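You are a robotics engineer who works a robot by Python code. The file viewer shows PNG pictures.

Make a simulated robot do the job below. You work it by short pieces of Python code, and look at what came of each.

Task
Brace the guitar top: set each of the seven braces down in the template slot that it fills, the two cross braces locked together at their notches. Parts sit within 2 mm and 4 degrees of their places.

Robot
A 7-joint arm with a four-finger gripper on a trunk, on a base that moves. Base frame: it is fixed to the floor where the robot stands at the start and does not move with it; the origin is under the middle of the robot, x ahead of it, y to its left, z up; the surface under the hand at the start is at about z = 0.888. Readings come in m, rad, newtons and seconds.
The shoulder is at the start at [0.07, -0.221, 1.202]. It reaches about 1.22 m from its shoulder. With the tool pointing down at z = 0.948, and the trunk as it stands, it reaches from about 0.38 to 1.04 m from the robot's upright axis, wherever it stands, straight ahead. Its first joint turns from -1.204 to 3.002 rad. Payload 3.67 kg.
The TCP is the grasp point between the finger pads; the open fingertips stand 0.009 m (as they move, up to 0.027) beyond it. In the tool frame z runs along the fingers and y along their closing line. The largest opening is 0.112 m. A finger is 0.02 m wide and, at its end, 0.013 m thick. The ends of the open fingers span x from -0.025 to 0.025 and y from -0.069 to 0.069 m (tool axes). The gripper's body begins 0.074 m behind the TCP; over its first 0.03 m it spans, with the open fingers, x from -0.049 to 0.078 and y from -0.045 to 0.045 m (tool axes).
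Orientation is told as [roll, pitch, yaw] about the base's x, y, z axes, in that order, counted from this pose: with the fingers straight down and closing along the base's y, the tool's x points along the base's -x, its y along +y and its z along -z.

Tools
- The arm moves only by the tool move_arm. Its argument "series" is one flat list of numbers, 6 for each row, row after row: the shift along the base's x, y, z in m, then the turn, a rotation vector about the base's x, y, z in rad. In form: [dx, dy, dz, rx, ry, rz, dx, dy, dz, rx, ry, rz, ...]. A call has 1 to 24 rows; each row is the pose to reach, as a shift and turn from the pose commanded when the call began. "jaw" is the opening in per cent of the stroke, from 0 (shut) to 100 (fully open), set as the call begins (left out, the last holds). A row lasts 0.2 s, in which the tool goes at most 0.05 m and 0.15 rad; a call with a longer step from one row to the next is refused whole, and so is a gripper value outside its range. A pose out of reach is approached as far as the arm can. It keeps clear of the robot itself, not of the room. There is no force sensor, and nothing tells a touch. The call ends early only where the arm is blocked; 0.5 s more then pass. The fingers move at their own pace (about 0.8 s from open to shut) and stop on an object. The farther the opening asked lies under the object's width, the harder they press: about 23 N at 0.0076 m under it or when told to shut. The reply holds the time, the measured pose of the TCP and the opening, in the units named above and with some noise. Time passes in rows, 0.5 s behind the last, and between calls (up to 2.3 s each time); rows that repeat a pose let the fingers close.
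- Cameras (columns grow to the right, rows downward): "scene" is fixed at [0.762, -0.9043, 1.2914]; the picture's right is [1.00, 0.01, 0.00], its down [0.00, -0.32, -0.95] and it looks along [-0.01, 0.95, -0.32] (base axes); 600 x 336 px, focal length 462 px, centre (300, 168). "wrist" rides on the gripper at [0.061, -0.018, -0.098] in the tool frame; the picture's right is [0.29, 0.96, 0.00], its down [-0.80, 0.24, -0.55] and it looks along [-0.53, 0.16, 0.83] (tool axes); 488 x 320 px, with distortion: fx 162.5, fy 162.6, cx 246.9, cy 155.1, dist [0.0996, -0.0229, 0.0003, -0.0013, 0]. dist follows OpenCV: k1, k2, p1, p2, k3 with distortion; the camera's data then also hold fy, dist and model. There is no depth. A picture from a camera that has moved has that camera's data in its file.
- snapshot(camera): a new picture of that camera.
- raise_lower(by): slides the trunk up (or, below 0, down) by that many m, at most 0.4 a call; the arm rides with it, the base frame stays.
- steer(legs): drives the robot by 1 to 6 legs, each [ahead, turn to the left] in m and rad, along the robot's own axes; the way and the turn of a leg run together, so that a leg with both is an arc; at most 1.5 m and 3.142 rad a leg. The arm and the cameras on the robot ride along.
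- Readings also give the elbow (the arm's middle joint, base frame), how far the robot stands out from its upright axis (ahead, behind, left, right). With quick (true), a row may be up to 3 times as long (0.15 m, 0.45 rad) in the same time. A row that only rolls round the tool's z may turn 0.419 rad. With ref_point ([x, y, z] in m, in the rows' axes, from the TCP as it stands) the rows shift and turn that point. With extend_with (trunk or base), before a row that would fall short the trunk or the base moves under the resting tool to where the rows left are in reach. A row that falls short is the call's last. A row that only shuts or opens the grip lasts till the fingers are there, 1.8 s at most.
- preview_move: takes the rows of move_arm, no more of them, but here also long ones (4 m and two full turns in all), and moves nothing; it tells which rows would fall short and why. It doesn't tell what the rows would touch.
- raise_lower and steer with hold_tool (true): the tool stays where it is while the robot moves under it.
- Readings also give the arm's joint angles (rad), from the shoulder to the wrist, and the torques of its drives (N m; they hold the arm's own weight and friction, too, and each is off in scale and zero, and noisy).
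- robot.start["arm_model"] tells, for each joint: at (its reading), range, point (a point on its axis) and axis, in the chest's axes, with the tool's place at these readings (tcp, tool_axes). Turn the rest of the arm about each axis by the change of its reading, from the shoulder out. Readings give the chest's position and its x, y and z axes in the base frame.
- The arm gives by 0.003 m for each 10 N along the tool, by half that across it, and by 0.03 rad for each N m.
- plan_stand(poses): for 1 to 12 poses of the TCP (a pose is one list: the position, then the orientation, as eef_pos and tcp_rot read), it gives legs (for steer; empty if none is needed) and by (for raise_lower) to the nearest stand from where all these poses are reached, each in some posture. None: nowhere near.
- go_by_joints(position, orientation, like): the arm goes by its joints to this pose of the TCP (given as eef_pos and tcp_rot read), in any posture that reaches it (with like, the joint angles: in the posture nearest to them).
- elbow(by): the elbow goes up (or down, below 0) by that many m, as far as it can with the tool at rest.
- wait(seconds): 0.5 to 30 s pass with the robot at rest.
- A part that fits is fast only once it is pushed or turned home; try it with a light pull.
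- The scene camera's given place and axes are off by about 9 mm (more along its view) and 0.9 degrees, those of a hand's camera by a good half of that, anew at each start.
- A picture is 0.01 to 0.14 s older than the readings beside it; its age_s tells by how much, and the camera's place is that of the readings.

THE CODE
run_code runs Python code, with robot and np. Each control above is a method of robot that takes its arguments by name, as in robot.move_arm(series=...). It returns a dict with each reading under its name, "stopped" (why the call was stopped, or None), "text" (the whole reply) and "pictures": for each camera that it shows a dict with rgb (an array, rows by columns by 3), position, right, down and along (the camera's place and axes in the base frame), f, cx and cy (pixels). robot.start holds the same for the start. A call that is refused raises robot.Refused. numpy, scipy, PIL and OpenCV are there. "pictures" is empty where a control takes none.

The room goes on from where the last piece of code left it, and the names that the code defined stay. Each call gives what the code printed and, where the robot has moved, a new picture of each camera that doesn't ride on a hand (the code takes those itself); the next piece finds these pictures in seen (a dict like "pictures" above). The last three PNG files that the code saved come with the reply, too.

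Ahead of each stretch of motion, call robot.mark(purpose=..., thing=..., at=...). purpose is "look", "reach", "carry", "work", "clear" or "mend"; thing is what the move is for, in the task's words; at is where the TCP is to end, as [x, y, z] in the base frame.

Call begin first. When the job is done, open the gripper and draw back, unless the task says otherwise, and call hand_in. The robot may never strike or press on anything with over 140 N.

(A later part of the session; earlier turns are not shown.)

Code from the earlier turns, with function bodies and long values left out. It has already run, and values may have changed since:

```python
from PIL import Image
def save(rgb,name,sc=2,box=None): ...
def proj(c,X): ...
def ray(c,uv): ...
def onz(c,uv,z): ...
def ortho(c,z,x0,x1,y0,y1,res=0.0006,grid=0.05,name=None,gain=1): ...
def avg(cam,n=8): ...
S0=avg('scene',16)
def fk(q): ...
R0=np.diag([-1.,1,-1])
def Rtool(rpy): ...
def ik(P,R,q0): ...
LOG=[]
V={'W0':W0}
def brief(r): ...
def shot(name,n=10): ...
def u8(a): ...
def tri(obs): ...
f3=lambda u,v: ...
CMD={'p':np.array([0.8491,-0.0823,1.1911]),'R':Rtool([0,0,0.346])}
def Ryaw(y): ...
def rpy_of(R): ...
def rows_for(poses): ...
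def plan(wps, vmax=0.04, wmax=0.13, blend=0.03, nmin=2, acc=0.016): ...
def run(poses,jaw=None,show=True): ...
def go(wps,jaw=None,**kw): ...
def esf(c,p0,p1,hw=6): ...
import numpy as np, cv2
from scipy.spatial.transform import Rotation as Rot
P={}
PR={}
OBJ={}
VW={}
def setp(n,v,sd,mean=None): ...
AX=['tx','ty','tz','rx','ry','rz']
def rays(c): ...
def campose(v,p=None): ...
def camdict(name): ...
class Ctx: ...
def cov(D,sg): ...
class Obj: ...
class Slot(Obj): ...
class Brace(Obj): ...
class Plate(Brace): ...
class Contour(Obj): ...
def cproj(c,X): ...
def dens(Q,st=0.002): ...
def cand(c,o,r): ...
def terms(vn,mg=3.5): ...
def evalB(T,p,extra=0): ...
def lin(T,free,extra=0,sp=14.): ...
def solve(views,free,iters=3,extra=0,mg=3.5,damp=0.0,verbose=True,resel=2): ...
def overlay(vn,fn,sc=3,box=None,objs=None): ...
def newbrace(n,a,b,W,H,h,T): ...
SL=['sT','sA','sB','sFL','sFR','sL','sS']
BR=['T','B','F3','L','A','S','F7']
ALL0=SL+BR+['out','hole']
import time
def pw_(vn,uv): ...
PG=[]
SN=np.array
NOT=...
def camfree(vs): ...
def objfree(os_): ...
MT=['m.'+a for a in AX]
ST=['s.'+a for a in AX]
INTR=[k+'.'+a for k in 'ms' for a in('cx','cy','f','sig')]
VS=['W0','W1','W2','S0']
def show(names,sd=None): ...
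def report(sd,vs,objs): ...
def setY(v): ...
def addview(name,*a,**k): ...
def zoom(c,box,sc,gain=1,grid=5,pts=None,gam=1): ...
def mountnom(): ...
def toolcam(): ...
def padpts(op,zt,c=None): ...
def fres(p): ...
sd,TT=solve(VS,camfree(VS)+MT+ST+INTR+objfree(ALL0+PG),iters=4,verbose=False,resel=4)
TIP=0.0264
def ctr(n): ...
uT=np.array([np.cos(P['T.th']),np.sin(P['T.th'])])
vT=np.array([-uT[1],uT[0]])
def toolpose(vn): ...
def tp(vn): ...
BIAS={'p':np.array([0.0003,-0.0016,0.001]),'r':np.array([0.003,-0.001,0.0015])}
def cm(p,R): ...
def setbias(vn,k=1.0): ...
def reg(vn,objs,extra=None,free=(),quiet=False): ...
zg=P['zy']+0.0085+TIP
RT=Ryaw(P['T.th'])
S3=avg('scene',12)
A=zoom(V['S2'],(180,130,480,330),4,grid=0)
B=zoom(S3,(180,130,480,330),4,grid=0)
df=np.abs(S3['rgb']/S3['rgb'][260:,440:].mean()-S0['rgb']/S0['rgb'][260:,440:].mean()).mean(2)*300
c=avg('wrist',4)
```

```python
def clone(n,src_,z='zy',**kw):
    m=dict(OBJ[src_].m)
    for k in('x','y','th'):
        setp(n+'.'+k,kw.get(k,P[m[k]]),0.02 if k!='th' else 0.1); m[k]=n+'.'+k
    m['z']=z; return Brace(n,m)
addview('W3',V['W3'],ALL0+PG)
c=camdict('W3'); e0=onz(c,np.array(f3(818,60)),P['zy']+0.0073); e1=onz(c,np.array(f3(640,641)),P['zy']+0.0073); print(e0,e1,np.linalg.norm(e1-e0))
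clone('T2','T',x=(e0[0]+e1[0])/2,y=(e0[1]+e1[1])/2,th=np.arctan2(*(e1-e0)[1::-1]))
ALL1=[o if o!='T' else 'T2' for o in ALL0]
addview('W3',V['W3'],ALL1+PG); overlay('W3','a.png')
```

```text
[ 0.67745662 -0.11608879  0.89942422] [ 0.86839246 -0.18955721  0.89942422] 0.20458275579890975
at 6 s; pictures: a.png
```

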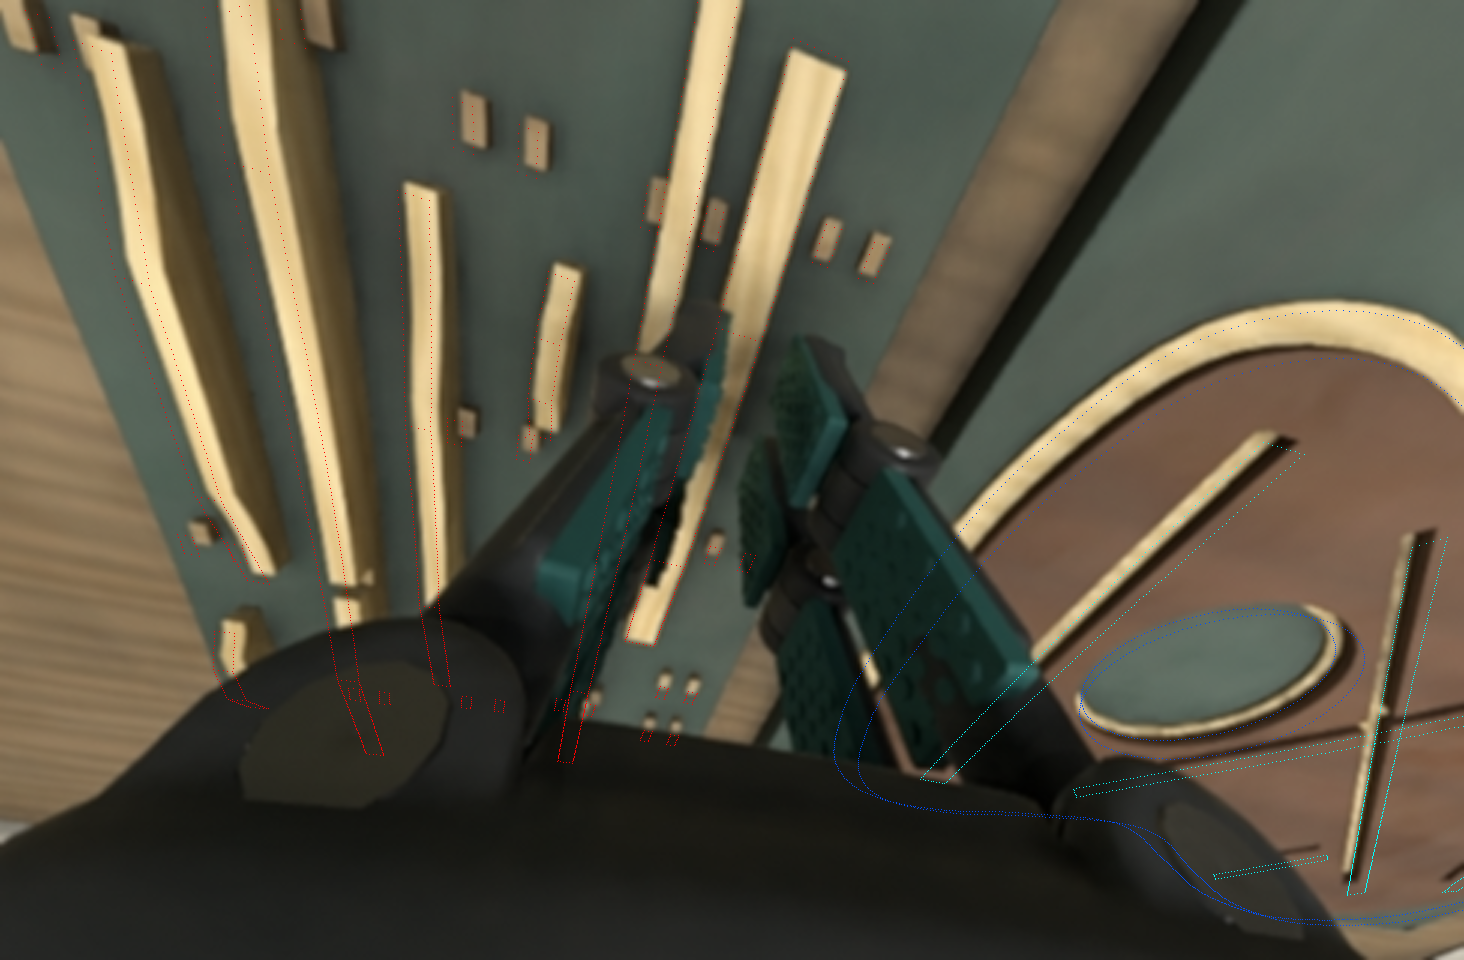

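```python
addview('W3',V['W3'],ALL1+PG,sdt=0.005,sdr=0.005)
up=VW['W3']['R0'].T@np.array([0,0,0.005])
for a,x in zip('xyz',up): P['W3.t'+a]=x
fr=camfree(['W3'])+['T2.x','T2.y','T2.th']
solve(['W3'],fr,iters=6,extra=2,mg=8,verbose=False,resel=2)
sd,TT=solve(['W3'],fr,iters=6,verbose=False,resel=2); show(fr,sd); tp('W3'); print({T['o'].n:round(float(T['r'].std()),1) for T in TT})
overlay('W3','a.png')
```

```text
W3.tx=-1.10±0.02  W3.ty=2.75±0.02  W3.tz=-2.54±0.01  W3.rx=-2.62±0.13  W3.ry=0.99±0.07  W3.rz=0.14±0.10  T2.x=775.11±0.04  T2.y=-154.90±0.08  T2.th=-378.04±0.97
W3 seen tcp [ 749.9 -139.8  950.7] rpy [  -0.5   -1.2 -361.7] | seen-cmd [ 0.3 -2.5  2.7] [ 2.1 -2.   0.5] | seen-read [ 0.3 -1.1  3.4] [ 1.4 -0.7 -2.7]
{'sT': 5.8, 'sA': 5.7, 'sB': 6.8, 'sFR': 2.0, 'sL': 3.0, 'T2': 7.8, 'B': 7.5, 'F3': 6.0, 'L': 8.7, 'A': 13.9, 'S': 9.2, 'F7': 4.8, 'out': 9.5, 'hole': 5.8, 'p0': 5.6, 'p1': 6.6, 'p2': 3.9, 'p3': 3.2, 'p4': 5.8, 'p5': 6.6, 'p6': 4.2, 'p7': 4.1, 'p16': 5.6, 'p18': 30.9, 'p19': 12.6, 'p20': 14.1}
at 6 s; pictures: a.png
```

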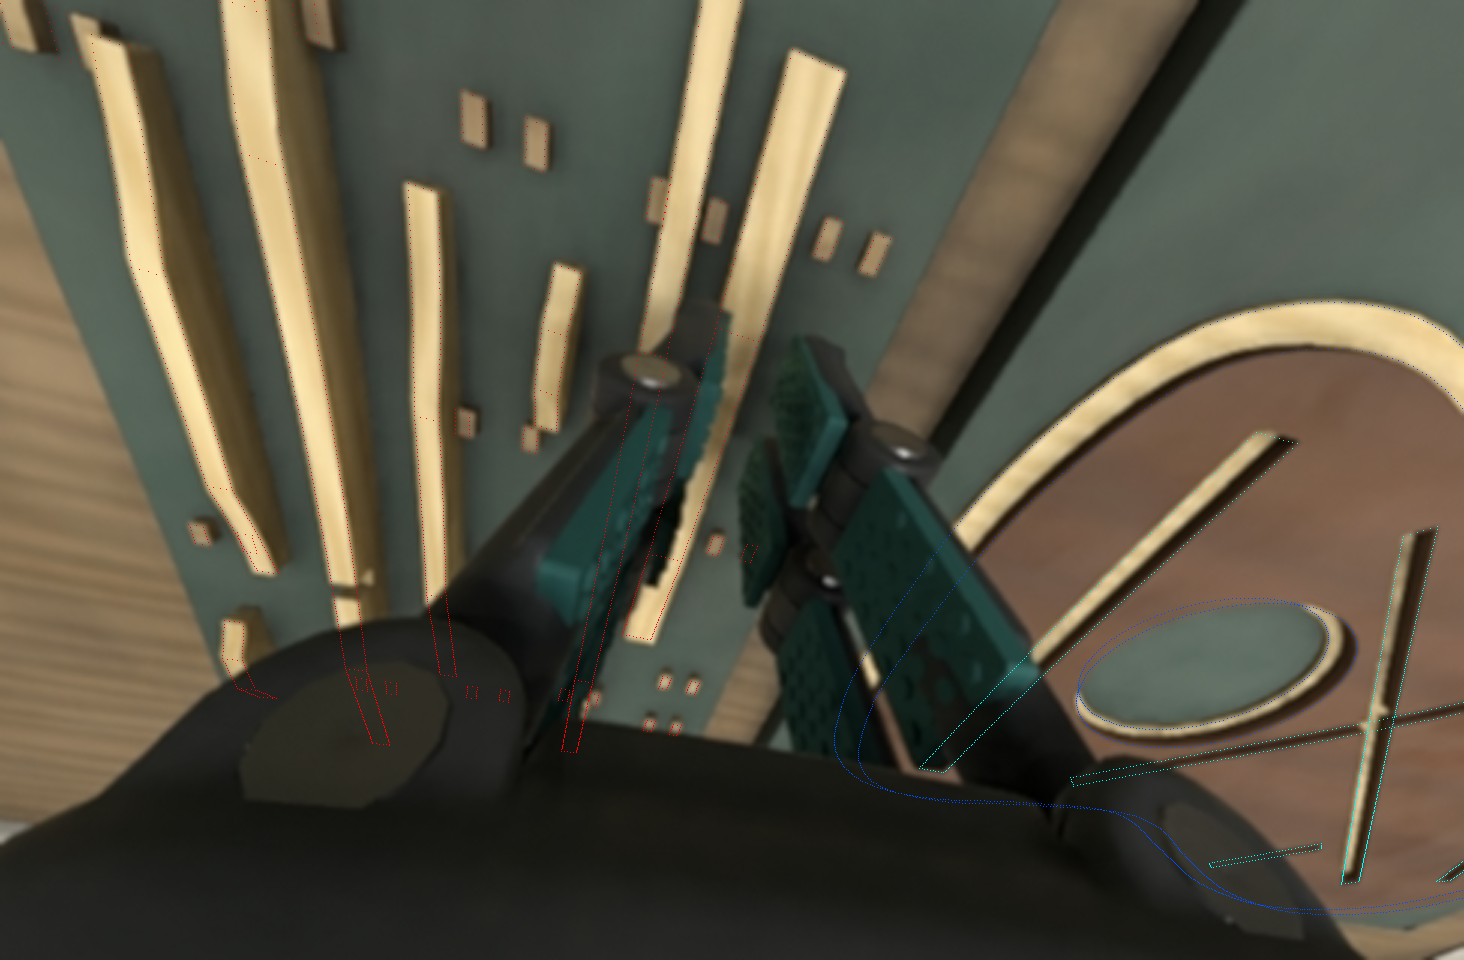

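```python
print([robot.snapshot(camera='wrist')['pictures']['wrist']['age_s'] for _ in range(6)],[robot.snapshot(camera='scene')['pictures']['scene']['age_s'] for _ in range(6)])
print([V[k]['age_s'] for k in('W0','W1','W2','W3')])
def maskpoly(vn,pts3): 
    return [np.array(p)/3 for p in pts3]
keep={n:P[n] for n in camfree(['W3'])}
NOT['W3']=[SN([(325,565),(385,560),(390,600),(328,604)])/3]
addview('W3',V['W3'],ALL1+PG,extra=NOT['W3'],sdt=0.0007,sdr=0.0015); P.update(keep)
for a in AX: PR['W0.'+a]=(0,0.004 if a[0]=='t' else 0.006)
PR['m.f']=(0,0.01)
VS=['W0','W1','W2','W3','S0']
sd,TT=solve(VS,camfree(VS)+MT+ST+INTR+objfree(ALL0+PG+['T2']),iters=6,verbose=False,resel=3)
report(sd,VS,SL+BR+['T2'])
for n in VS[:4]: tp(n)
```

```text
[0.124, 0.124, 0.124, 0.124, 0.124, 0.124] [0.112, 0.112, 0.112, 0.112, 0.112, 0.112]
[0.135, 0.113, 0.108, 0.124]
m.tx=1.30±0.26  m.ty=0.29±0.34  m.tz=7.46±0.57  m.rx=7.70±1.24  m.ry=4.08±1.22  m.rz=1.81±1.53
s.tx=-1.60±1.40  s.ty=0.49±0.74  s.tz=2.01±1.34  s.rx=-5.45±0.96  s.ry=4.21±1.71  s.rz=3.20±0.59
m.cx=-0.29±0.10  m.cy=0.16±0.18  m.f=1.35±1.56  m.sig=0.75±0.01  s.cx=0.03±0.36  s.cy=0.00±0.40  s.f=0.00±0.94  s.sig=0.23±0.01
zt=908.42±0.68  zy=891.56±0.69  dslot=5.81±0.03  dtop=2.97±0.14  out.rim=10.77±0.16  hole.rim=4.15±0.36  peg.L=9.37±0.06  peg.W=4.58±0.05  peg.H=4.86±0.09
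W0.tx=3.81  W0.ty=-0.09  W0.tz=1.19  W0.rx=1.58  W0.ry=-2.37  W0.rz=-0.26
W1.tx=0.29  W1.ty=-1.49  W1.tz=0.86  W1.rx=1.44  W1.ry=-1.10  W1.rz=0.72
W2.tx=0.35  W2.ty=0.17  W2.tz=0.61  W2.rx=-0.89  W2.ry=0.78  W2.rz=-0.91
W3.tx=0.75  W3.ty=2.55  W3.tz=-1.78  W3.rx=-0.74  W3.ry=0.76  W3.rz=0.35
sT.x=875.56±0.35  sT.y=-16.44±0.28  sT.th=-362.01±1.69  sT.L=205.76±0.44  sT.W=13.69±0.05
sA.x=912.09±0.82  sA.y=174.04±1.51  sA.th=-1146.92±1.93  sA.L=342.07±3.20  sA.W=8.81±0.11
sB.x=960.48±0.52  sB.y=144.15±0.47  sB.th=423.18±1.62  sB.L=311.10±0.67  sB.W=8.75±0.06
sFL.x=839.42±0.66  sFL.y=228.53±0.50  sFL.th=343.64±7.22  sFL.L=53.10±0.73  sFL.W=6.71±0.10
sFR.x=1064.75±0.66  sFR.y=142.91±0.84  sFR.th=-1065.46±16.28  sFR.L=54.01±1.32  sFR.W=6.86±0.86
sL.x=1000.92±0.81  sL.y=254.96±0.61  sL.th=65.02±2.22  sL.L=202.92±1.09  sL.W=7.88±0.23
sS.x=965.60±1.92  sS.y=315.82±0.69  sS.th=52.36±5.13  sS.L=160.74±3.61  sS.W=7.90±0.42
T.x=750.98±0.33  T.y=-136.70±0.21  T.th=-363.17±1.62  T.L=207.32±0.38  T.W=12.50±0.03  T.H=16.90±0.12  T.h=7.15±0.20  T.T=59.70±0.70
B.x=813.00±0.35  B.y=-187.88±0.22  B.th=-355.00±1.59  B.L=311.07±0.40  B.W=7.52±0.03  B.H=17.07±0.12  B.h=7.74±0.14  B.T=76.77±1.05
F3.x=741.23±0.36  F3.y=-190.93±0.23  F3.th=-401.04±2.19  F3.L=51.68±0.22  F3.W=6.49±0.04  F3.H=14.17±0.17  F3.h=7.64±0.19  F3.T=15.83±0.43
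L.x=793.64±0.40  L.y=-244.99±0.25  L.th=-347.47±1.61  L.L=202.92±0.28  L.W=6.63±0.02  L.H=15.07±0.11  L.h=7.43±0.12  L.T=60.42±0.49
A.x=779.80±0.44  A.y=-270.25±0.27  A.th=-363.23±1.61  A.L=341.13±0.51  A.W=7.73±0.02  A.H=16.98±0.11  A.h=7.11±0.14  A.T=73.80±0.43
S.x=745.03±0.46  S.y=-290.68±0.29  S.th=-362.36±1.65  S.L=160.01±0.27  S.W=6.65±0.02  S.H=14.98±0.11  S.h=7.25±0.12  S.T=45.98±0.24
F7.x=868.87±0.56  F7.y=-352.41±0.38  F7.th=-293.46±3.40  F7.L=52.18±0.23  F7.W=6.70±0.08  F7.H=14.05±0.12  F7.h=8.14±0.14  F7.T=15.69±0.31
T2.x=776.13±0.34  T2.y=-152.74±0.22  T2.th=-381.01±1.90  T.L=207.32±0.38  T.W=12.50±0.03  T.H=16.90±0.12  T.h=7.15±0.20  T.T=59.70±0.70
W0 seen tcp [ 603.1 -333.4 1190.9] rpy [-0.4  0.7 -2.3] | seen-read [ 0.3  3.8 -1. ] [-2.4 -0.3 -2.3]
W1 seen tcp [ 849.2  -83.6 1190.7] rpy [-1.000e-01  1.000e+00  3.467e+02] | seen-read [ 0.1 -1.3 -0.4] [-0.4  1.   0.7]
W2 seen tcp [ 765.4 -135.1 1070.3] rpy [   5.5    0.6 -338.5] | seen-cmd [ 0.4 -0.1  0.3] [ 5.4 -1.2  1.8] | seen-read [-0.7  0.6 -0.2] [-0.3  0.7  0.5]
W3 seen tcp [ 750.1 -138.   949.8] rpy [  -1.1    0.6 -362. ] | seen-cmd [ 0.5 -0.7  1.8] [ 2.2 -0.1  0.2] | seen-read [0.5 0.7 2.5] [ 1.4  1.1 -3. ]
at 6 s; pictures: none, as the robot has not moved
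```

```python
r=robot.wait(seconds=0.5); r['cmd_p']=CMD['p'].copy(); r['cmd_R']=CMD['R'].copy(); LOG.append(r); brief(r)
c=shot('W4'); print(c['position'],V['W3']['position'],c['along'],V['W3']['along'],c['age_s'])
addview('W4',V['W4'],ALL1+PG,extra=NOT['W3'],sdt=0.0007,sdr=0.0015)
for a in AX: P['W4.'+a]=P['W3.'+a]
fr=camfree(['W4'])
solve(['W4'],fr,iters=4,extra=1.5,mg=7,verbose=False,resel=2)
sd,TT=solve(['W4'],fr,iters=4,verbose=False,resel=2); show(fr,sd); tp('W3'); tp('W4'); print({T['o'].n:round(float(T['r'].std()),1) for T in TT})
df=(c['rgb']/c['rgb'].mean()-V['W3']['rgb']/V['W3']['rgb'].mean()).mean(2)*150+128
save(u8(df),'b.png',2)
```

```text
t 6.1 pos [0.7499, -0.1387, 0.9474] rpy [-0.002, -0.003, -0.359] open 0.0155 stopped None
  q [2.606, 0.096, -0.295, 2.377, 0.295, -0.234, 0.119] tau [29.99, -6.32, -2.64, -6.02, -0.02, 0.01, 0.06] chest [0.1683, 0.0289, 1.2028]
[ 0.6861 -0.1342  1.0454] [ 0.6858 -0.1342  1.0454] [ 0.5519 -0.0404 -0.8329] [ 0.5516 -0.0405 -0.8331] 0.133
W4.tx=0.64±0.02  W4.ty=2.19±0.02  W4.tz=-1.33±0.01  W4.rx=-0.94±0.13  W4.ry=0.75±0.07  W4.rz=0.39±0.09
W3 seen tcp [ 750.1 -138.   949.8] rpy [  -1.1    0.6 -362. ] | seen-cmd [ 0.5 -0.7  1.8] [ 2.2 -0.1  0.2] | seen-read [0.5 0.7 2.5] [ 1.4  1.1 -3. ]
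W4 seen tcp [ 750.4 -138.1  949.3] rpy [-8.00e-01  1.00e-01 -3.62e+02] | seen-cmd [ 0.8 -0.7  1.3] [ 2.3 -0.6  0.3] | seen-read [0.5 0.6 1.9] [ 2.2  2.5 -3. ]
{'sT': 6.1, 'sA': 5.7, 'sB': 6.8, 'sFR': 2.0, 'sL': 2.6, 'T2': 7.6, 'B': 7.3, 'F3': 5.8, 'L': 8.1, 'A': 7.7, 'S': 9.6, 'F7': 4.3, 'out': 9.3, 'hole': 4.6, 'p0': 4.1, 'p1': 5.3, 'p2': 3.1, 'p3': 3.5, 'p4': 3.7, 'p5': 3.2, 'p6': 3.3, 'p7': 7.0, 'p16': 2.7, 'p18': 7.9, 'p19': 8.2, 'p20': 3.3}
at 6 s; pictures: scene, b.png
```

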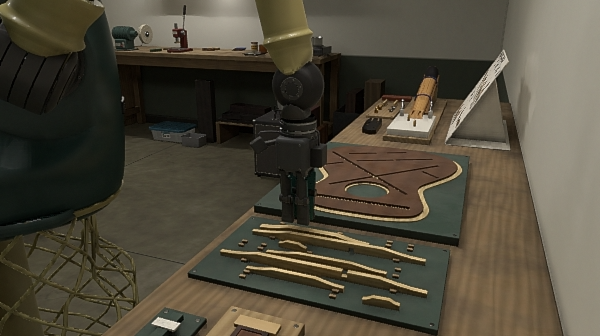

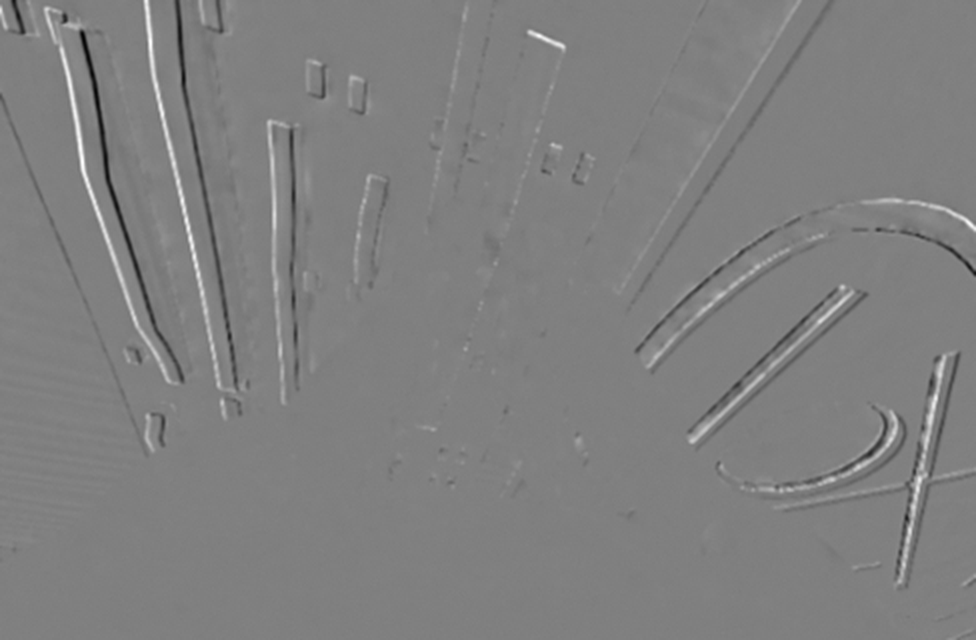

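```python
setbias('W4'); VS=['W0','W1','W2','W4','S0']
def reg(vn,objs,extra=None,free=(),quiet=False,init=True):
    addview(vn,V[vn],objs,extra=extra,sdt=0.0012,sdr=0.002); v=VW[vn]; fr=camfree([vn])+list(free)
    if init:   # start from the last seen offset between camera reading and map
        dl=v['R0'].T@OFF['p']
        for a,x in zip('xyz',dl): P[vn+'.t'+a]=x
    solve([vn],fr,iters=4,extra=2,mg=8,verbose=False,resel=2)
    solve([vn],fr,iters=2,extra=1,mg=5,verbose=False,resel=2)
    sd,TT=solve([vn],fr,iters=4,verbose=False,resel=2)
    OFF['p']=v['R0']@np.array([P[vn+'.t'+a] for a in 'xyz'])
    if not quiet:
        show(fr,sd); tp(vn); print('   rms',{T['o'].n:round(float(T['r'].std()),1) for T in TT if not T['o'].n.startswith('p')})
    return sd
OFF={'p':VW['W4']['R0']@np.array([P['W4.t'+a] for a in 'xyz'])}
def notchmask(c,b,off,z0,z1,hl=0.009,hw=0.006):
    o,R=OBJ[b].frame(P); X=np.array([[off+sx*hl,sy*hw,z] for sx in(-1,1) for sy in(-1,1) for z in(z0,z1)])@R.T+o
    uv,ok=cproj(c,X)
    return [cv2.convexHull(uv.astype(np.float32))[:,0]] if ok.all() else []
def rel(vn,b):
    p,R=toolpose(vn); o,Rb=OBJ[b].frame(P); q=Rb.T@(p+R[:,2]*TIP-o); e=Rot.from_matrix(Rb.T@R@R0.T).as_euler('xyz')
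    print(f'  tips in {b} frame mm',np.round(q*1000,2),'mrad',np.round(e*1000,1)); return q,e
zg=P['zy']+0.008+TIP; RT=Ryaw(P['F3.th'])
robot.mark(purpose='reach',thing='finger brace',at=[float(P['F3.x']),float(P['F3.y']),float(zg)])
r=go([cm([*ctr('F3'),0.953],RT),cm([*ctr('F3'),zg+0.014],RT)],jaw=11,acc=0.012)
c=shot('W5'); reg('W5',ALL1+PG,extra=notchmask(c,'A',0.051,0.008,0.017)+notchmask(c,'B',0.0345,0,0.009)); overlay('W5','a.png'); rel('W5','F3')
```

```text
t 7.3 pos [0.7419, -0.1891, 0.9407] rpy [0.001, 0.0, -0.4] open 0.0124 stopped None
  q [2.613, 0.18, -0.389, 2.393, 0.257, -0.199, 0.072] tau [27.38, -8.64, -2.2, -5.04, -0.09, -0.02, 0.02] chest [0.1683, 0.0289, 1.2028]
  rows 4 meas-cmd mm [1.5 1.1 2. ] mrad [ 3.2 -1.   1.3]
W5.tx=1.68±0.02  W5.ty=0.19±0.03  W5.tz=-0.62±0.01  W5.rx=-0.64±0.15  W5.ry=-0.14±0.10  W5.rz=0.19±0.11
W5 seen tcp [ 741.8 -189.1  940.7] rpy [   2.3    1.7 -400.6] | seen-cmd [1.4 1.1 2. ] [ 5.  -0.   0.7] | seen-read [-0.1  0.  -0. ] [ 1.9  1.  -0.6]
   rms {'sT': 5.9, 'sA': 6.0, 'sFR': 8.0, 'T2': 10.1, 'B': 7.7, 'F3': 2.7, 'L': 10.4, 'A': 5.6, 'S': 8.4, 'out': 9.1, 'hole': 5.2}
  tips in F3 frame mm [-0.28  2.   22.7 ] mrad [2.3 1.7 0.4]
at 7 s; pictures: scene, a.png
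```

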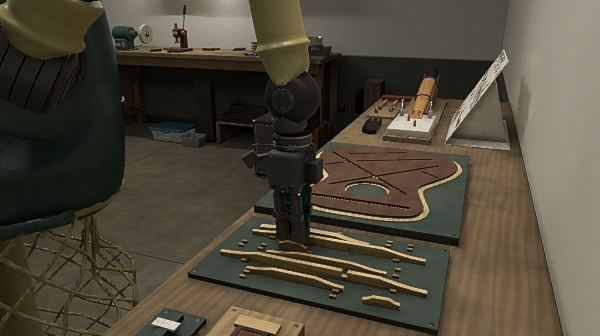

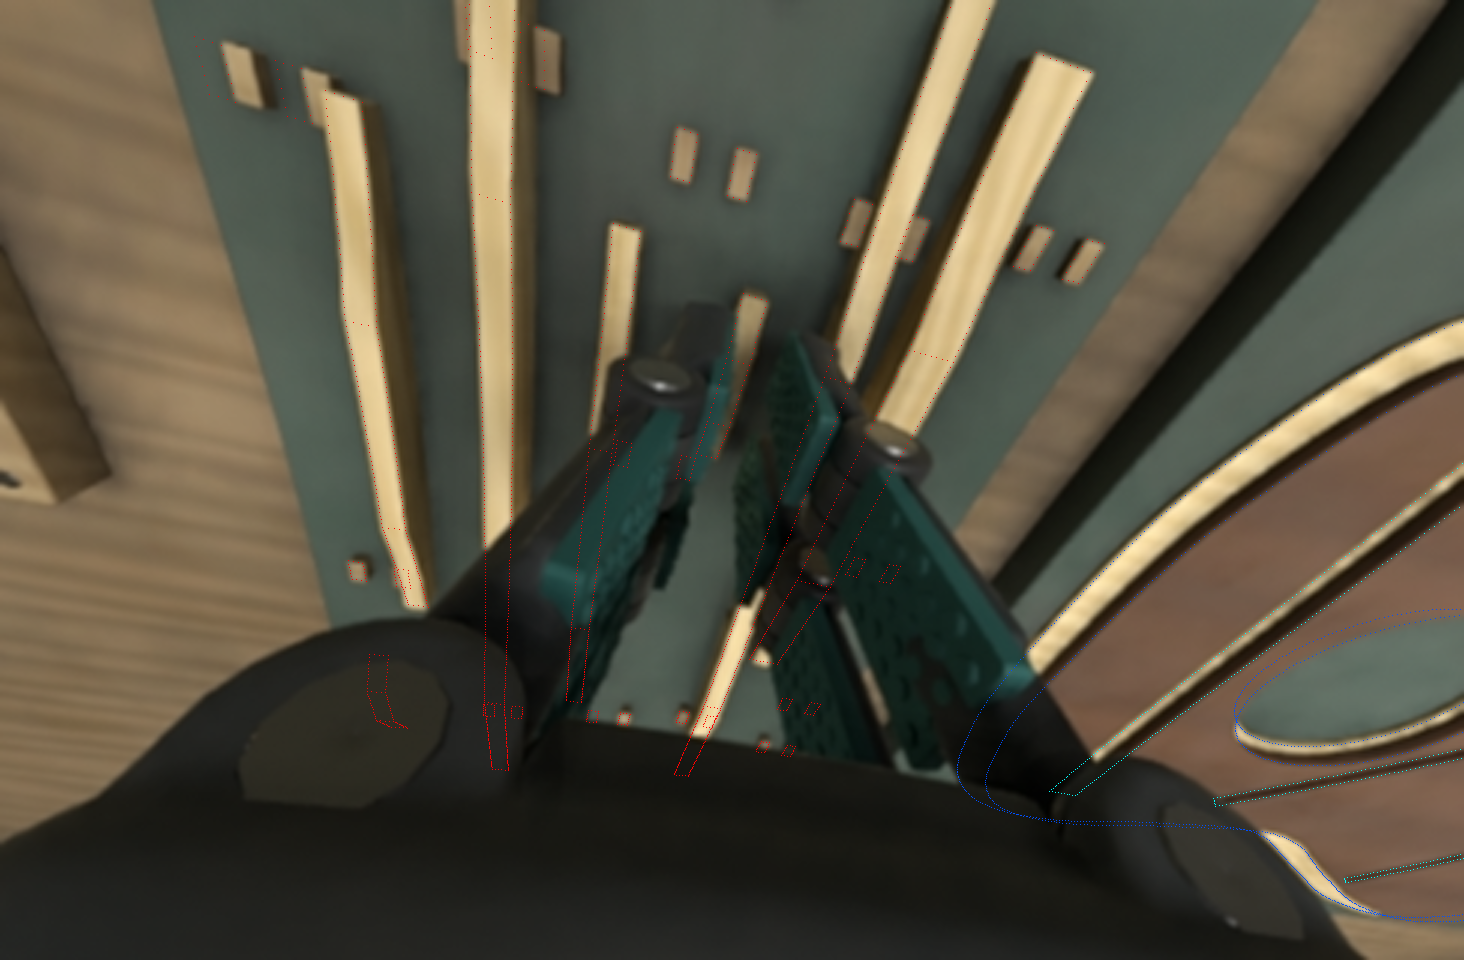

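```python
setbias('W5')
r=go([cm([*ctr('F3'),zg+0.009],RT),cm([*ctr('F3'),zg],RT)],acc=0.006,blend=0.004)
c=shot('W6'); reg('W6',ALL1+PG,extra=notchmask(c,'A',0.051,0.008,0.017)+notchmask(c,'B',0.0345,0,0.009)); q,e=rel('W6','F3')
if abs(q[1])<0.0015 and 0.0068<q[2]<0.0095:
    r=run([(CMD['p'],CMD['R'])],jaw=0)
    c=shot('W7'); reg('W7',[o for o in ALL1 if o!='F3']+PG,extra=notchmask(c,'A',0.051,0.008,0.017)); rel('W7','F3'); overlay('W7','a.png',objs=ALL1)
    Image.fromarray(np.hstack([zoom(V['W6'],(215,80,290,170),9,1.3,gam=.8),zoom(V['W7'],(215,80,290,170),9,1.3,gam=.8)])).save('b.png')
    S=avg('scene',8); V['S7']=S; Image.fromarray(zoom(S,(255,200,335,270),12,1.4,gam=.8)).save('c.png')
```

```text
t 8.2 pos [0.7405, -0.1928, 0.9246] rpy [-0.007, -0.001, -0.398] open 0.0124 stopped None
  q [2.58, 0.192, -0.384, 2.391, 0.257, -0.168, 0.072] tau [29.0, -9.76, -2.07, -5.1, -0.08, 0.04, 0.19] chest [0.1686, 0.0297, 1.2026]
  rows 3 meas-cmd mm [ 0.6 -0.7  0.6] mrad [-1.8  1.8  3.7]
W6.tx=-0.53±0.02  W6.ty=1.09±0.02  W6.tz=-0.87±0.01  W6.rx=-0.43±0.16  W6.ry=-1.61±0.10  W6.rz=0.34±0.12
W6 seen tcp [ 740.7 -191.7  927.4] rpy [  -6.3   -1.2 -400.6] | seen-cmd [0.8 0.4 3.4] [-1.2  1.4  1.2] | seen-read [0.2 1.1 2.8] [ 0.6 -0.5 -2.6]
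   rms {'sT': 7.0, 'sA': 7.0, 'sFR': 9.8, 'T2': 12.4, 'B': 8.5, 'F3': 1.7, 'L': 9.6, 'A': 6.4, 'S': 8.8, 'out': 8.7, 'hole': 5.8}
  tips in F3 frame mm [-0.19 -1.08  9.43] mrad [-6.3 -1.2  0.5]
t 8.8 pos [0.7409, -0.1931, 0.9244] rpy [-0.007, -0.001, -0.398] open 0.0072 stopped None
  q [2.58, 0.192, -0.384, 2.391, 0.257, -0.168, 0.07] tau [29.04, -10.09, -2.38, -5.57, -0.13, 0.09, 0.08] chest [0.1683, 0.028, 1.2016]
  rows 1 meas-cmd mm [ 1.  -1.   0.4] mrad [-1.8  1.8  3.7]
W7.tx=0.38±0.02  W7.ty=0.83±0.02  W7.tz=-0.93±0.01  W7.rx=-0.05±0.15  W7.ry=-2.00±0.10  W7.rz=0.22±0.11
W7 seen tcp [ 740.3 -192.1  926.4] rpy [  -6.1   -1.  -400.9] | seen-cmd [ 0.4 -0.1  2.4] [-1.   1.5  0.8] | seen-read [-0.6  1.   2. ] [ 0.8 -0.3 -2.9]
   rms {'sT': 6.3, 'sA': 7.3, 'sFR': 9.7, 'T2': 11.9, 'B': 9.0, 'L': 8.9, 'A': 6.2, 'S': 8.9, 'out': 8.3, 'hole': 5.1}
  tips in F3 frame mm [-0.35 -1.65  8.42] mrad [-6.1 -1.   0.2]
at 9 s; pictures: scene, a.png, b.png, c.png
```

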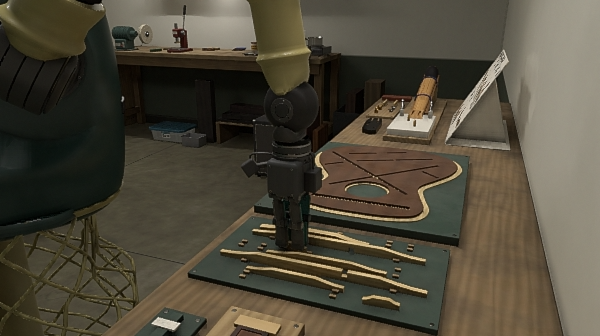

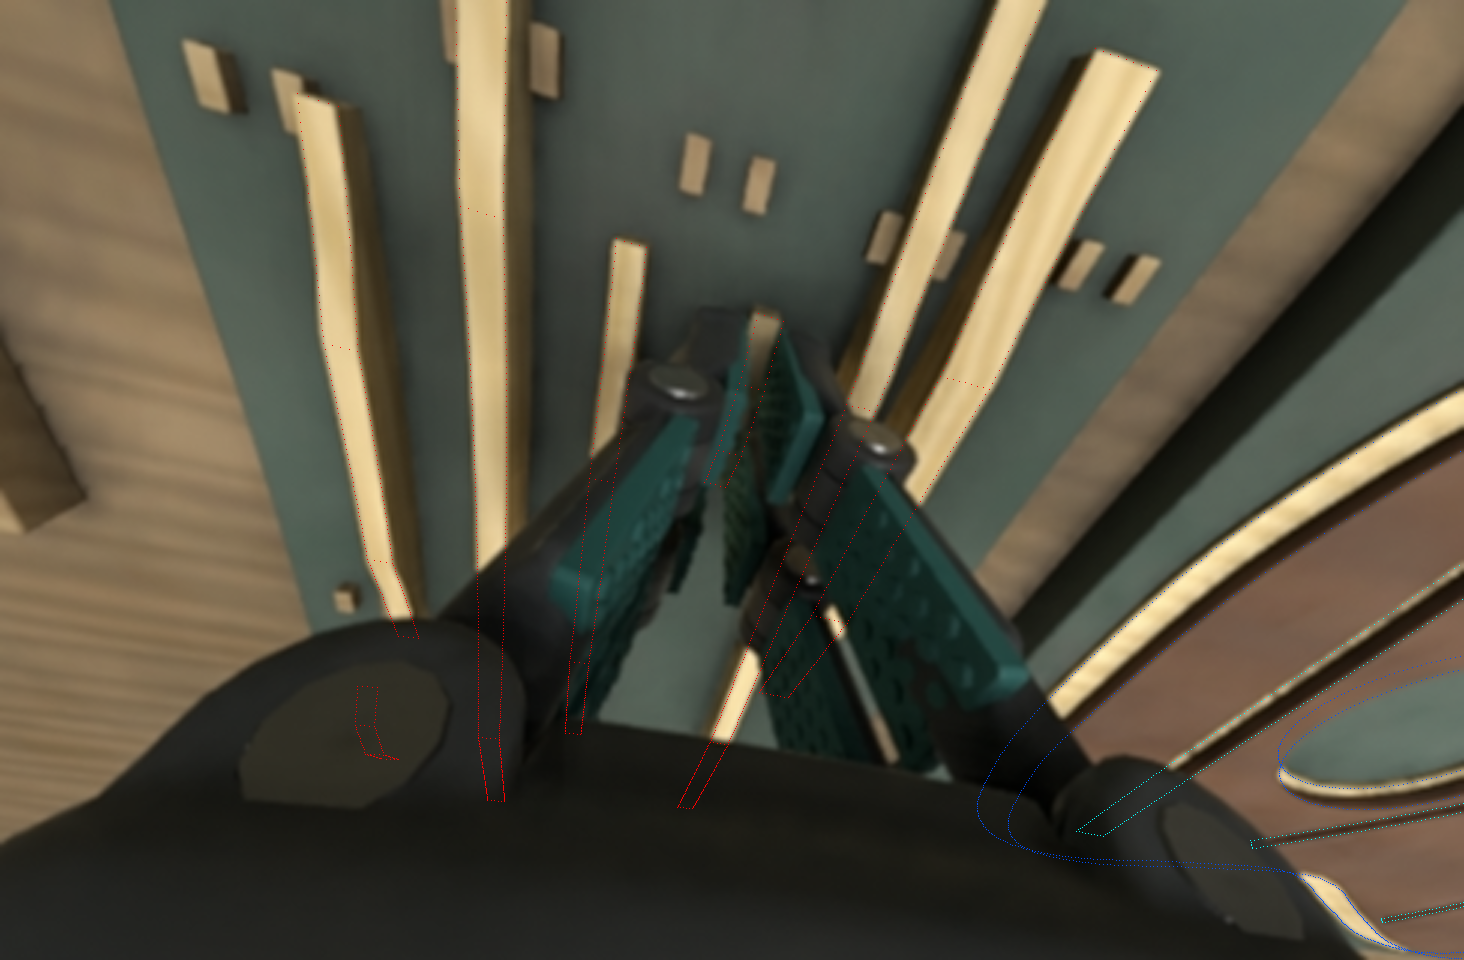

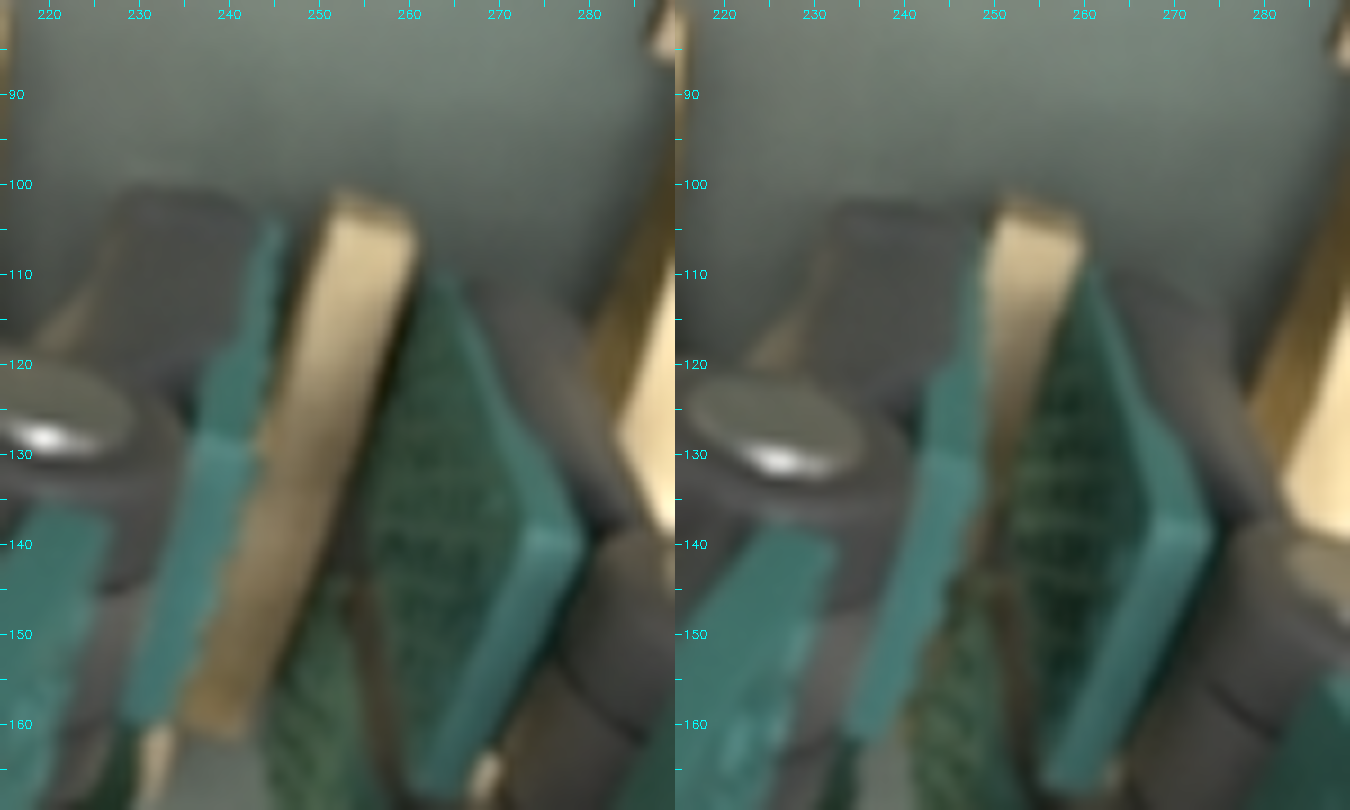

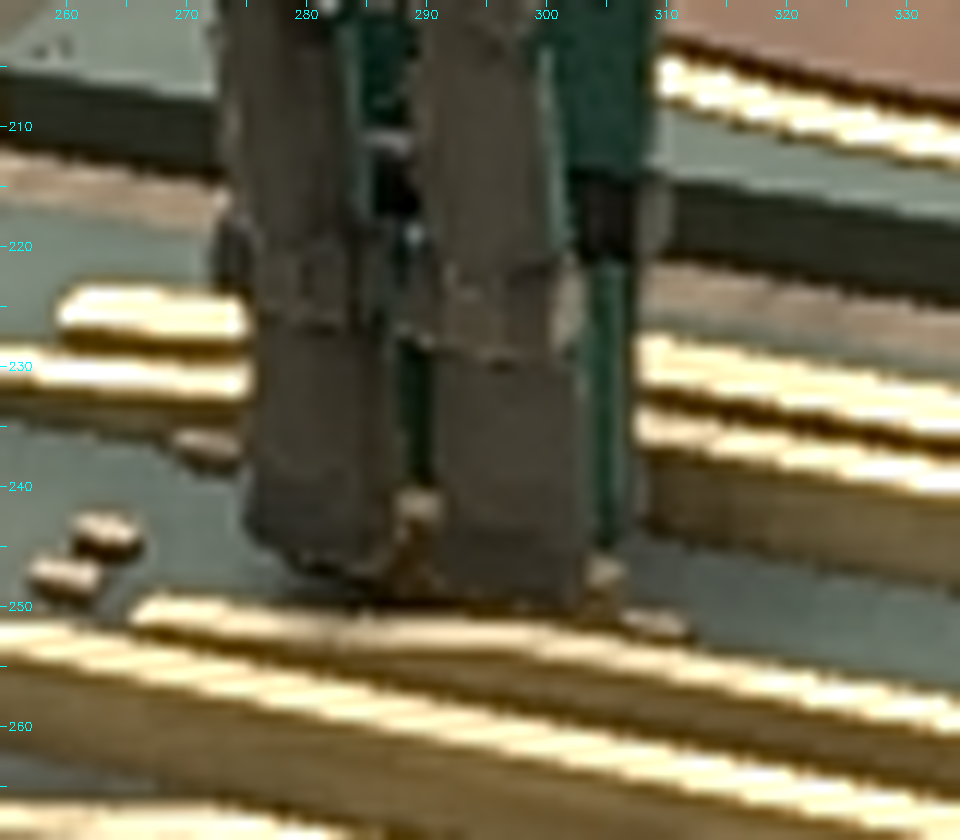

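```python
HAND={}
def sethand(b,q,e):
    # brace frame in the 'tool-down' frame at the TCP: x along the brace, z up
    HAND.update(b=b,o=np.array([-q[0],0,-TIP-q[2]]),pit=-e[1],yaw=0.0)
def handR(): return Rot.from_euler('xyz',[0,HAND['pit'],HAND['yaw']]).as_matrix()
def tool_for(xy,zb,th,pit=0.):
    Rb=Rot.from_euler('xyz',[0,pit,th]).as_matrix(); Rd=Rb@handR().T
    return np.array([xy[0],xy[1],zb])-Rd@HAND['o'],Rd@R0
def held(vn):
    p,R=toolpose(vn); Rd=R@R0.T; return p+Rd@HAND['o'],Rd@handR()
def fit_err(vn,s,flip=False):
    o,Rb=held(vn); so,Rs=OBJ[s].frame(P)
    if flip: Rs=Rs@np.diag([-1,-1,1.])
    q=Rs.T@(o-so); e=Rot.from_matrix(Rs.T@Rb).as_euler('xyz'); L=P[OBJ[HAND['b']].m['L']]/2
    ends=[Rs.T@(o+Rb[:,0]*k*L-so) for k in(-1,1)]
    print(f'  {HAND["b"]} foot in {s} frame mm',np.round(q*1000,2),'mrad',np.round(e*1000,1),'ends y',np.round([x[1]*1000 for x in ends],2),'z',np.round([x[2]*1000 for x in ends],2)); return q,e
def hold(poses,n=1): return poses+[poses[-1]]*n
def axes(n): th=P[OBJ[n].m['th']]; return np.array([np.cos(th),np.sin(th)]),np.array([-np.sin(th),np.cos(th)])
q,e=rel('W7','F3'); sethand('F3',q,e)
us,vs=axes('sFL'); pf,Rf=tool_for(ctr('sFL'),P['zt']-P['dslot'],P['sFL.th'])
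robot.mark(purpose='carry',thing='finger brace',at=[float(x) for x in pf])
p1,R1=tool_for(ctr('sFL')-0.055*vs,P['zt']+0.055,P['sFL.th'])
BIAS={'p':np.array([0.0005,-0.0005,0.001]),'r':np.array([0.0,0.0,0.001])}
poses=plan([(CMD['p']+[0,0,0.065],CMD['R']),cm(p1,R1)],blend=0.04)
print(robot.preview_move(series=rows_for(poses))['text'])
r=run(hold(poses))
c=shot('W8'); ALL2=[o for o in ALL1 if o!='F3']
reg('W8',ALL2+PG,extra=notchmask(c,'A',0.051,0.008,0.017)); overlay('W8','a.png'); fit_err('W8','sFL')
```

```text
tips in F3 frame mm [-0.35 -1.65  8.42] mrad [-6.1 -1.   0.2]
every row is in reach
t 12.0 pos [0.8576, 0.1773, 0.9989] rpy [-0.001, 0.0, 0.349] open 0.0072 stopped None
  q [2.519, -0.197, 0.098, 1.901, 0.18, -0.606, 0.047] tau [38.48, 8.59, -3.0, -11.61, 0.03, 0.07, 0.06] chest [0.1684, 0.028, 1.2011]
  rows 14 meas-cmd mm [0.5 0.2 1.7] mrad [-1.3  0.6  6.4]
W8.tx=-5.13±0.05  W8.ty=-0.82±0.09  W8.tz=-1.44±0.03  W8.rx=-1.63±0.38  W8.ry=0.79±0.17  W8.rz=0.80±0.17
W8 seen tcp [859.4 172.2 999.8] rpy [3.700e+00 2.000e-01 3.469e+02] | seen-cmd [ 2.3 -4.9  2.6] [3.  2.4 4.3] | seen-read [ 1.8 -5.1  0.9] [ 4.3  1.8 -2.1]
   rms {'sT': 4.4, 'sA': 5.2, 'sB': 5.6, 'sFL': 7.3, 'sFR': 5.9, 'out': 12.0, 'hole': 7.5}
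  F3 foot in sFL frame mm [  0.16 -59.66  56.55] mrad [3.7 1.2 3.3] ends y [-59.75 -59.58] z [56.58 56.52]
at 12 s; pictures: scene, a.png
```

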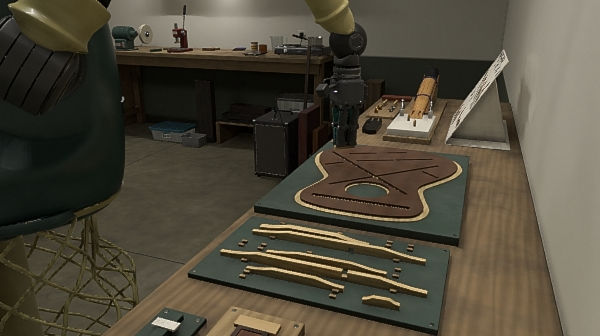

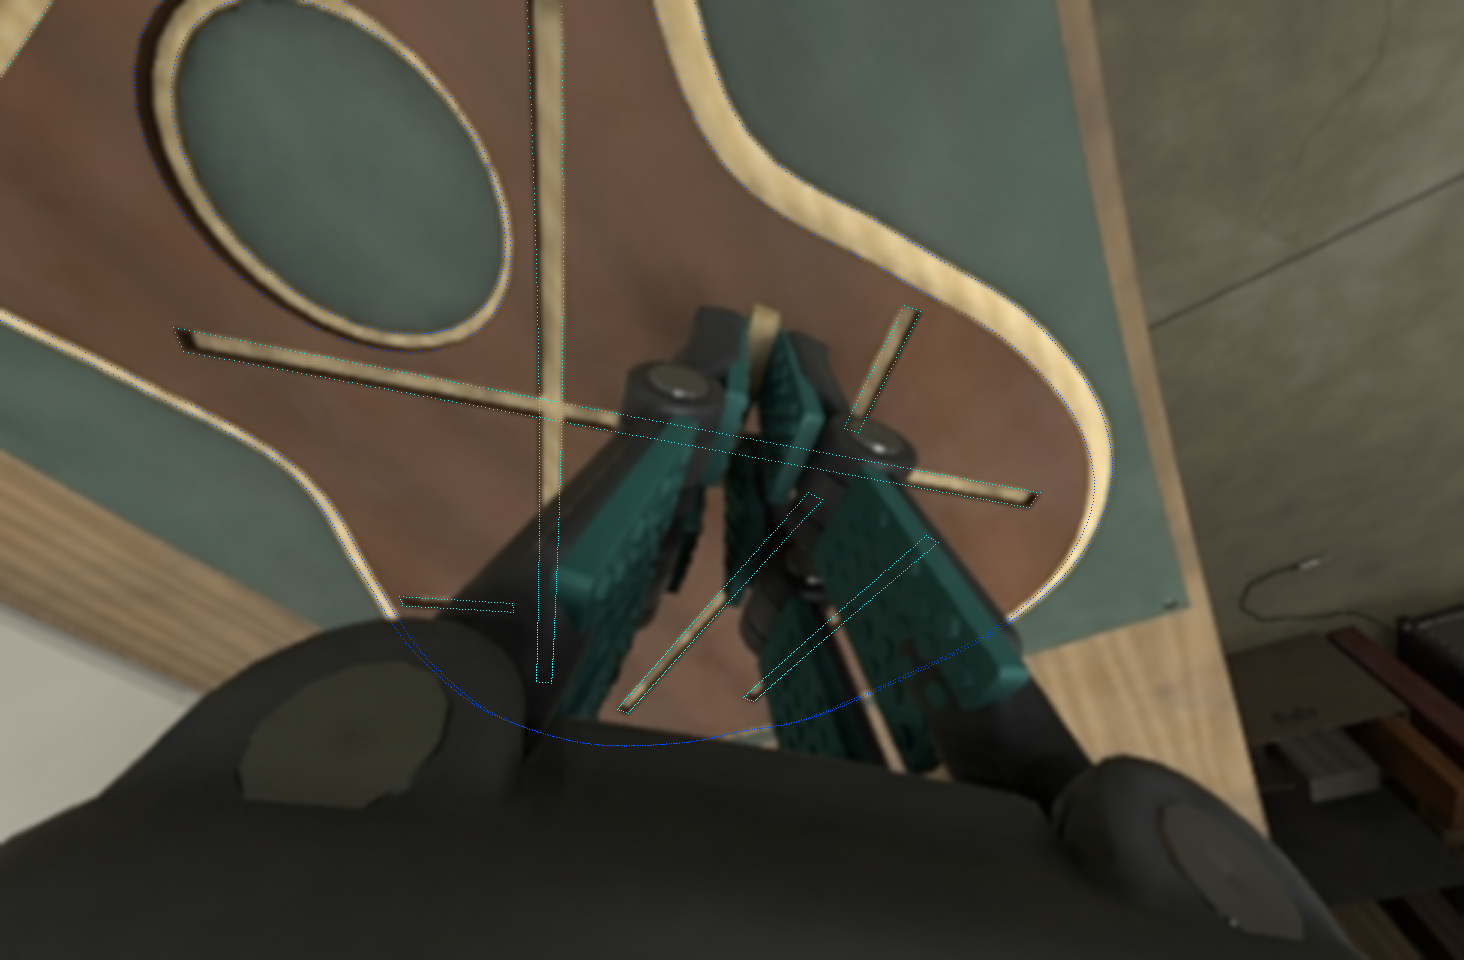

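```python
def heldmask(vn=None):
    c=toolcam(); b=OBJ[HAND['b']]; L,W,H=[P[b.m[k]] for k in 'LWH']
    X=np.array([[x,sy*(W/2+0.0008),z] for x in np.linspace(-L/2-0.001,L/2+0.001,60) for sy in(-1,1) for z in(0,H)])@handR().T+HAND['o']
    uv,ok=cproj(c,X@R0)
    return [cv2.convexHull(uv[ok].astype(np.float32))[:,0]]
def readd(vn,objs,extra,sdt=0.0008,sdr=0.0015):
    keep={n:P[n] for n in camfree([vn])}; addview(vn,V[vn],objs,extra=extra,sdt=sdt,sdr=sdr); P.update(keep)
readd('W8',ALL2,heldmask())
for n in('W4','W5','W7'):
    for a in AX: PR[n+'.'+a]=(0,0.001 if a[0]=='t' else 0.0015)
PR['m.f']=(0,0.002)
VS=['W0','W1','W2','W4','W5','W7','W8','S0']
t=time.time()
sd,TT=solve(VS,camfree(VS)+MT+ST+INTR+objfree(ALL0+PG+['T2']),iters=6,verbose=True,resel=2); print(time.time()-t)
report(sd,VS,SL+BR+['T2'])
for n in VS[:-1]: tp(n)
q,e=rel('W7','F3')
```

```text
it 0 rms 7.96 max step/sd 1.463 W8.tx
it 1 rms 7.69 max step/sd 0.466 out.b49
it 2 rms 7.72 max step/sd 0.337 out.b48
it 3 rms 7.71 max step/sd 0.277 m.tx
it 4 rms 7.75 max step/sd 0.315 out.b40
it 5 rms 7.76 max step/sd 0.200 m.tx
23.455329418182373
m.tx=1.43±0.24  m.ty=0.55±0.30  m.tz=7.12±0.46  m.rx=7.67±0.86  m.ry=7.54±0.88  m.rz=-3.03±1.09
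s.tx=3.23±0.99  s.ty=-1.26±0.59  s.tz=4.69±1.11  s.rx=-5.06±0.94  s.ry=-0.69±1.35  s.rz=1.11±0.46
m.cx=-0.33±0.09  m.cy=-0.28±0.14  m.f=0.51±1.02  m.sig=0.76±0.00  s.cx=0.16±0.36  s.cy=-0.01±0.40  s.f=-0.09±0.92  s.sig=0.24±0.01
zt=910.53±0.46  zy=893.13±0.47  dslot=5.83±0.02  dtop=2.75±0.06  out.rim=10.79±0.15  hole.rim=4.15±0.35  peg.L=9.41±0.03  peg.W=4.45±0.03  peg.H=5.61±0.05
W0.tx=3.14  W0.ty=1.17  W0.tz=3.15  W0.rx=1.89  W0.ry=-1.45  W0.rz=0.37
W1.tx=0.78  W1.ty=-1.34  W1.tz=1.51  W1.rx=0.86  W1.ry=-0.62  W1.rz=0.95
W2.tx=1.02  W2.ty=0.45  W2.tz=0.62  W2.rx=-1.18  W2.ry=1.43  W2.rz=-0.99
W4.tx=1.38  W4.ty=3.18  W4.tz=-1.69  W4.rx=-0.42  W4.ry=1.26  W4.rz=0.31
W5.tx=2.55  W5.ty=1.41  W5.tz=-0.80  W5.rx=0.16  W5.ry=0.61  W5.rz=0.50
W7.tx=1.29  W7.ty=2.04  W7.tz=-1.19  W7.rx=0.33  W7.ry=-1.33  W7.rz=0.29
W8.tx=-3.49  W8.ty=-0.71  W8.tz=-1.67  W8.rx=0.53  W8.ry=-1.51  W8.rz=-1.14
sT.x=875.10±0.26  sT.y=-14.63±0.20  sT.th=-354.56±1.22  sT.L=205.55±0.40  sT.W=13.62±0.04
sA.x=910.82±0.35  sA.y=175.29±0.33  sA.th=-1141.13±1.27  sA.L=340.37±0.39  sA.W=8.71±0.08
sB.x=959.42±0.41  sB.y=146.31±0.32  sB.th=429.94±1.15  sB.L=311.32±0.60  sB.W=8.72±0.04
sFL.x=838.10±0.48  sFL.y=229.09±0.33  sFL.th=358.20±4.99  sFL.L=52.39±0.57  sFL.W=7.65±0.19
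sFR.x=1063.86±0.46  sFR.y=145.90±0.54  sFR.th=-1055.22±12.41  sFR.L=53.83±0.81  sFR.W=6.70±0.73
sL.x=999.03±0.69  sL.y=257.19±0.41  sL.th=73.53±1.81  sL.L=203.14±1.08  sL.W=7.85±0.24
sS.x=963.48±1.63  sS.y=317.73±0.48  sS.th=61.04±4.97  sS.L=160.51±3.12  sS.W=7.87±0.43
T.x=751.57±0.24  T.y=-135.42±0.14  T.th=-356.77±1.17  T.L=206.66±0.31  T.W=12.42±0.02  T.H=17.50±0.09  T.h=8.06±0.10  T.T=63.11±0.42
B.x=813.83±0.23  B.y=-186.07±0.15  B.th=-348.70±1.13  B.L=310.21±0.30  B.W=7.47±0.02  B.H=17.48±0.09  B.h=8.04±0.08  B.T=80.49±0.77
F3.x=742.30±0.24  F3.y=-189.51±0.15  F3.th=-395.33±1.91  F3.L=51.49±0.21  F3.W=6.47±0.04  F3.H=14.53±0.15  F3.h=8.15±0.17  F3.T=15.80±0.45
L.x=794.80±0.26  L.y=-243.03±0.16  L.th=-340.91±1.15  L.L=202.16±0.21  L.W=6.61±0.02  L.H=15.41±0.08  L.h=7.97±0.09  L.T=60.42±0.47
A.x=781.20±0.30  A.y=-268.33±0.17  A.th=-357.40±1.14  A.L=340.15±0.40  A.W=7.70±0.01  A.H=17.33±0.08  A.h=7.10±0.11  A.T=72.54±0.36
S.x=746.73±0.31  S.y=-288.92±0.18  S.th=-355.62±1.18  S.L=159.68±0.22  S.W=6.58±0.02  S.H=15.31±0.08  S.h=7.46±0.09  S.T=45.84±0.17
F7.x=870.60±0.37  F7.y=-349.73±0.26  F7.th=-290.05±3.21  F7.L=51.90±0.23  F7.W=6.63±0.08  F7.H=14.34±0.10  F7.h=8.48±0.12  F7.T=15.70±0.32
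T2.x=777.04±0.22  T2.y=-150.70±0.15  T2.th=-368.08±1.32  T.L=206.66±0.31  T.W=12.42±0.02  T.H=17.50±0.09  T.h=8.06±0.10  T.T=63.11±0.42
W0 seen tcp [ 605.3 -333.4 1190. ] rpy [ 0.6  1.3 -2.3] | seen-read [ 2.5  3.8 -1.9] [-1.4  0.3 -2.3]
W1 seen tcp [ 849.3  -82.9 1190.3] rpy [  0.6   0.6 346.7] | seen-read [ 0.2 -0.6 -0.8] [0.3 0.8 0.7]
W2 seen tcp [ 765.7 -134.4 1070.5] rpy [   6.     0.5 -338.1] | seen-cmd [0.7 0.6 0.5] [ 5.8 -1.6  2.3] | seen-read [-0.4  1.3  0. ] [0.2 0.4 0.9]
W4 seen tcp [ 751.1 -137.3  950.1] rpy [  -0.6    0.7 -361.6] | seen-cmd [1.4 0.  2.1] [ 2.7 -0.1  0.6] | seen-read [1.2 1.4 2.7] [ 2.6  3.  -2.6]
W5 seen tcp [ 742.7 -188.2  941.4] rpy [   2.8    2.7 -400.5] | seen-cmd [2.3 2.  2.7] [5.9 0.7 0.8] | seen-read [0.8 0.9 0.7] [ 2.7  1.7 -0.5]
W7 seen tcp [ 741.2 -191.3  927.2] rpy [-5.700e+00 -4.000e-01 -4.006e+02] | seen-cmd [1.4 0.8 3.2] [-0.4  1.8  1.2] | seen-read [0.3 1.8 2.8] [ 1.4  0.  -2.6]
W8 seen tcp [858.4 173.1 999.9] rpy [2.000e-01 1.400e+00 3.473e+02] | seen-cmd [ 1.3 -4.   2.7] [-0.7  2.3  4.6] | seen-read [ 0.8 -4.2  1. ] [ 0.6  1.7 -1.7]
  tips in F3 frame mm [-0.3  -2.17  7.71] mrad [-5.7 -0.4 -5.2]
at 12 s; pictures: none, as the robot has not moved
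```

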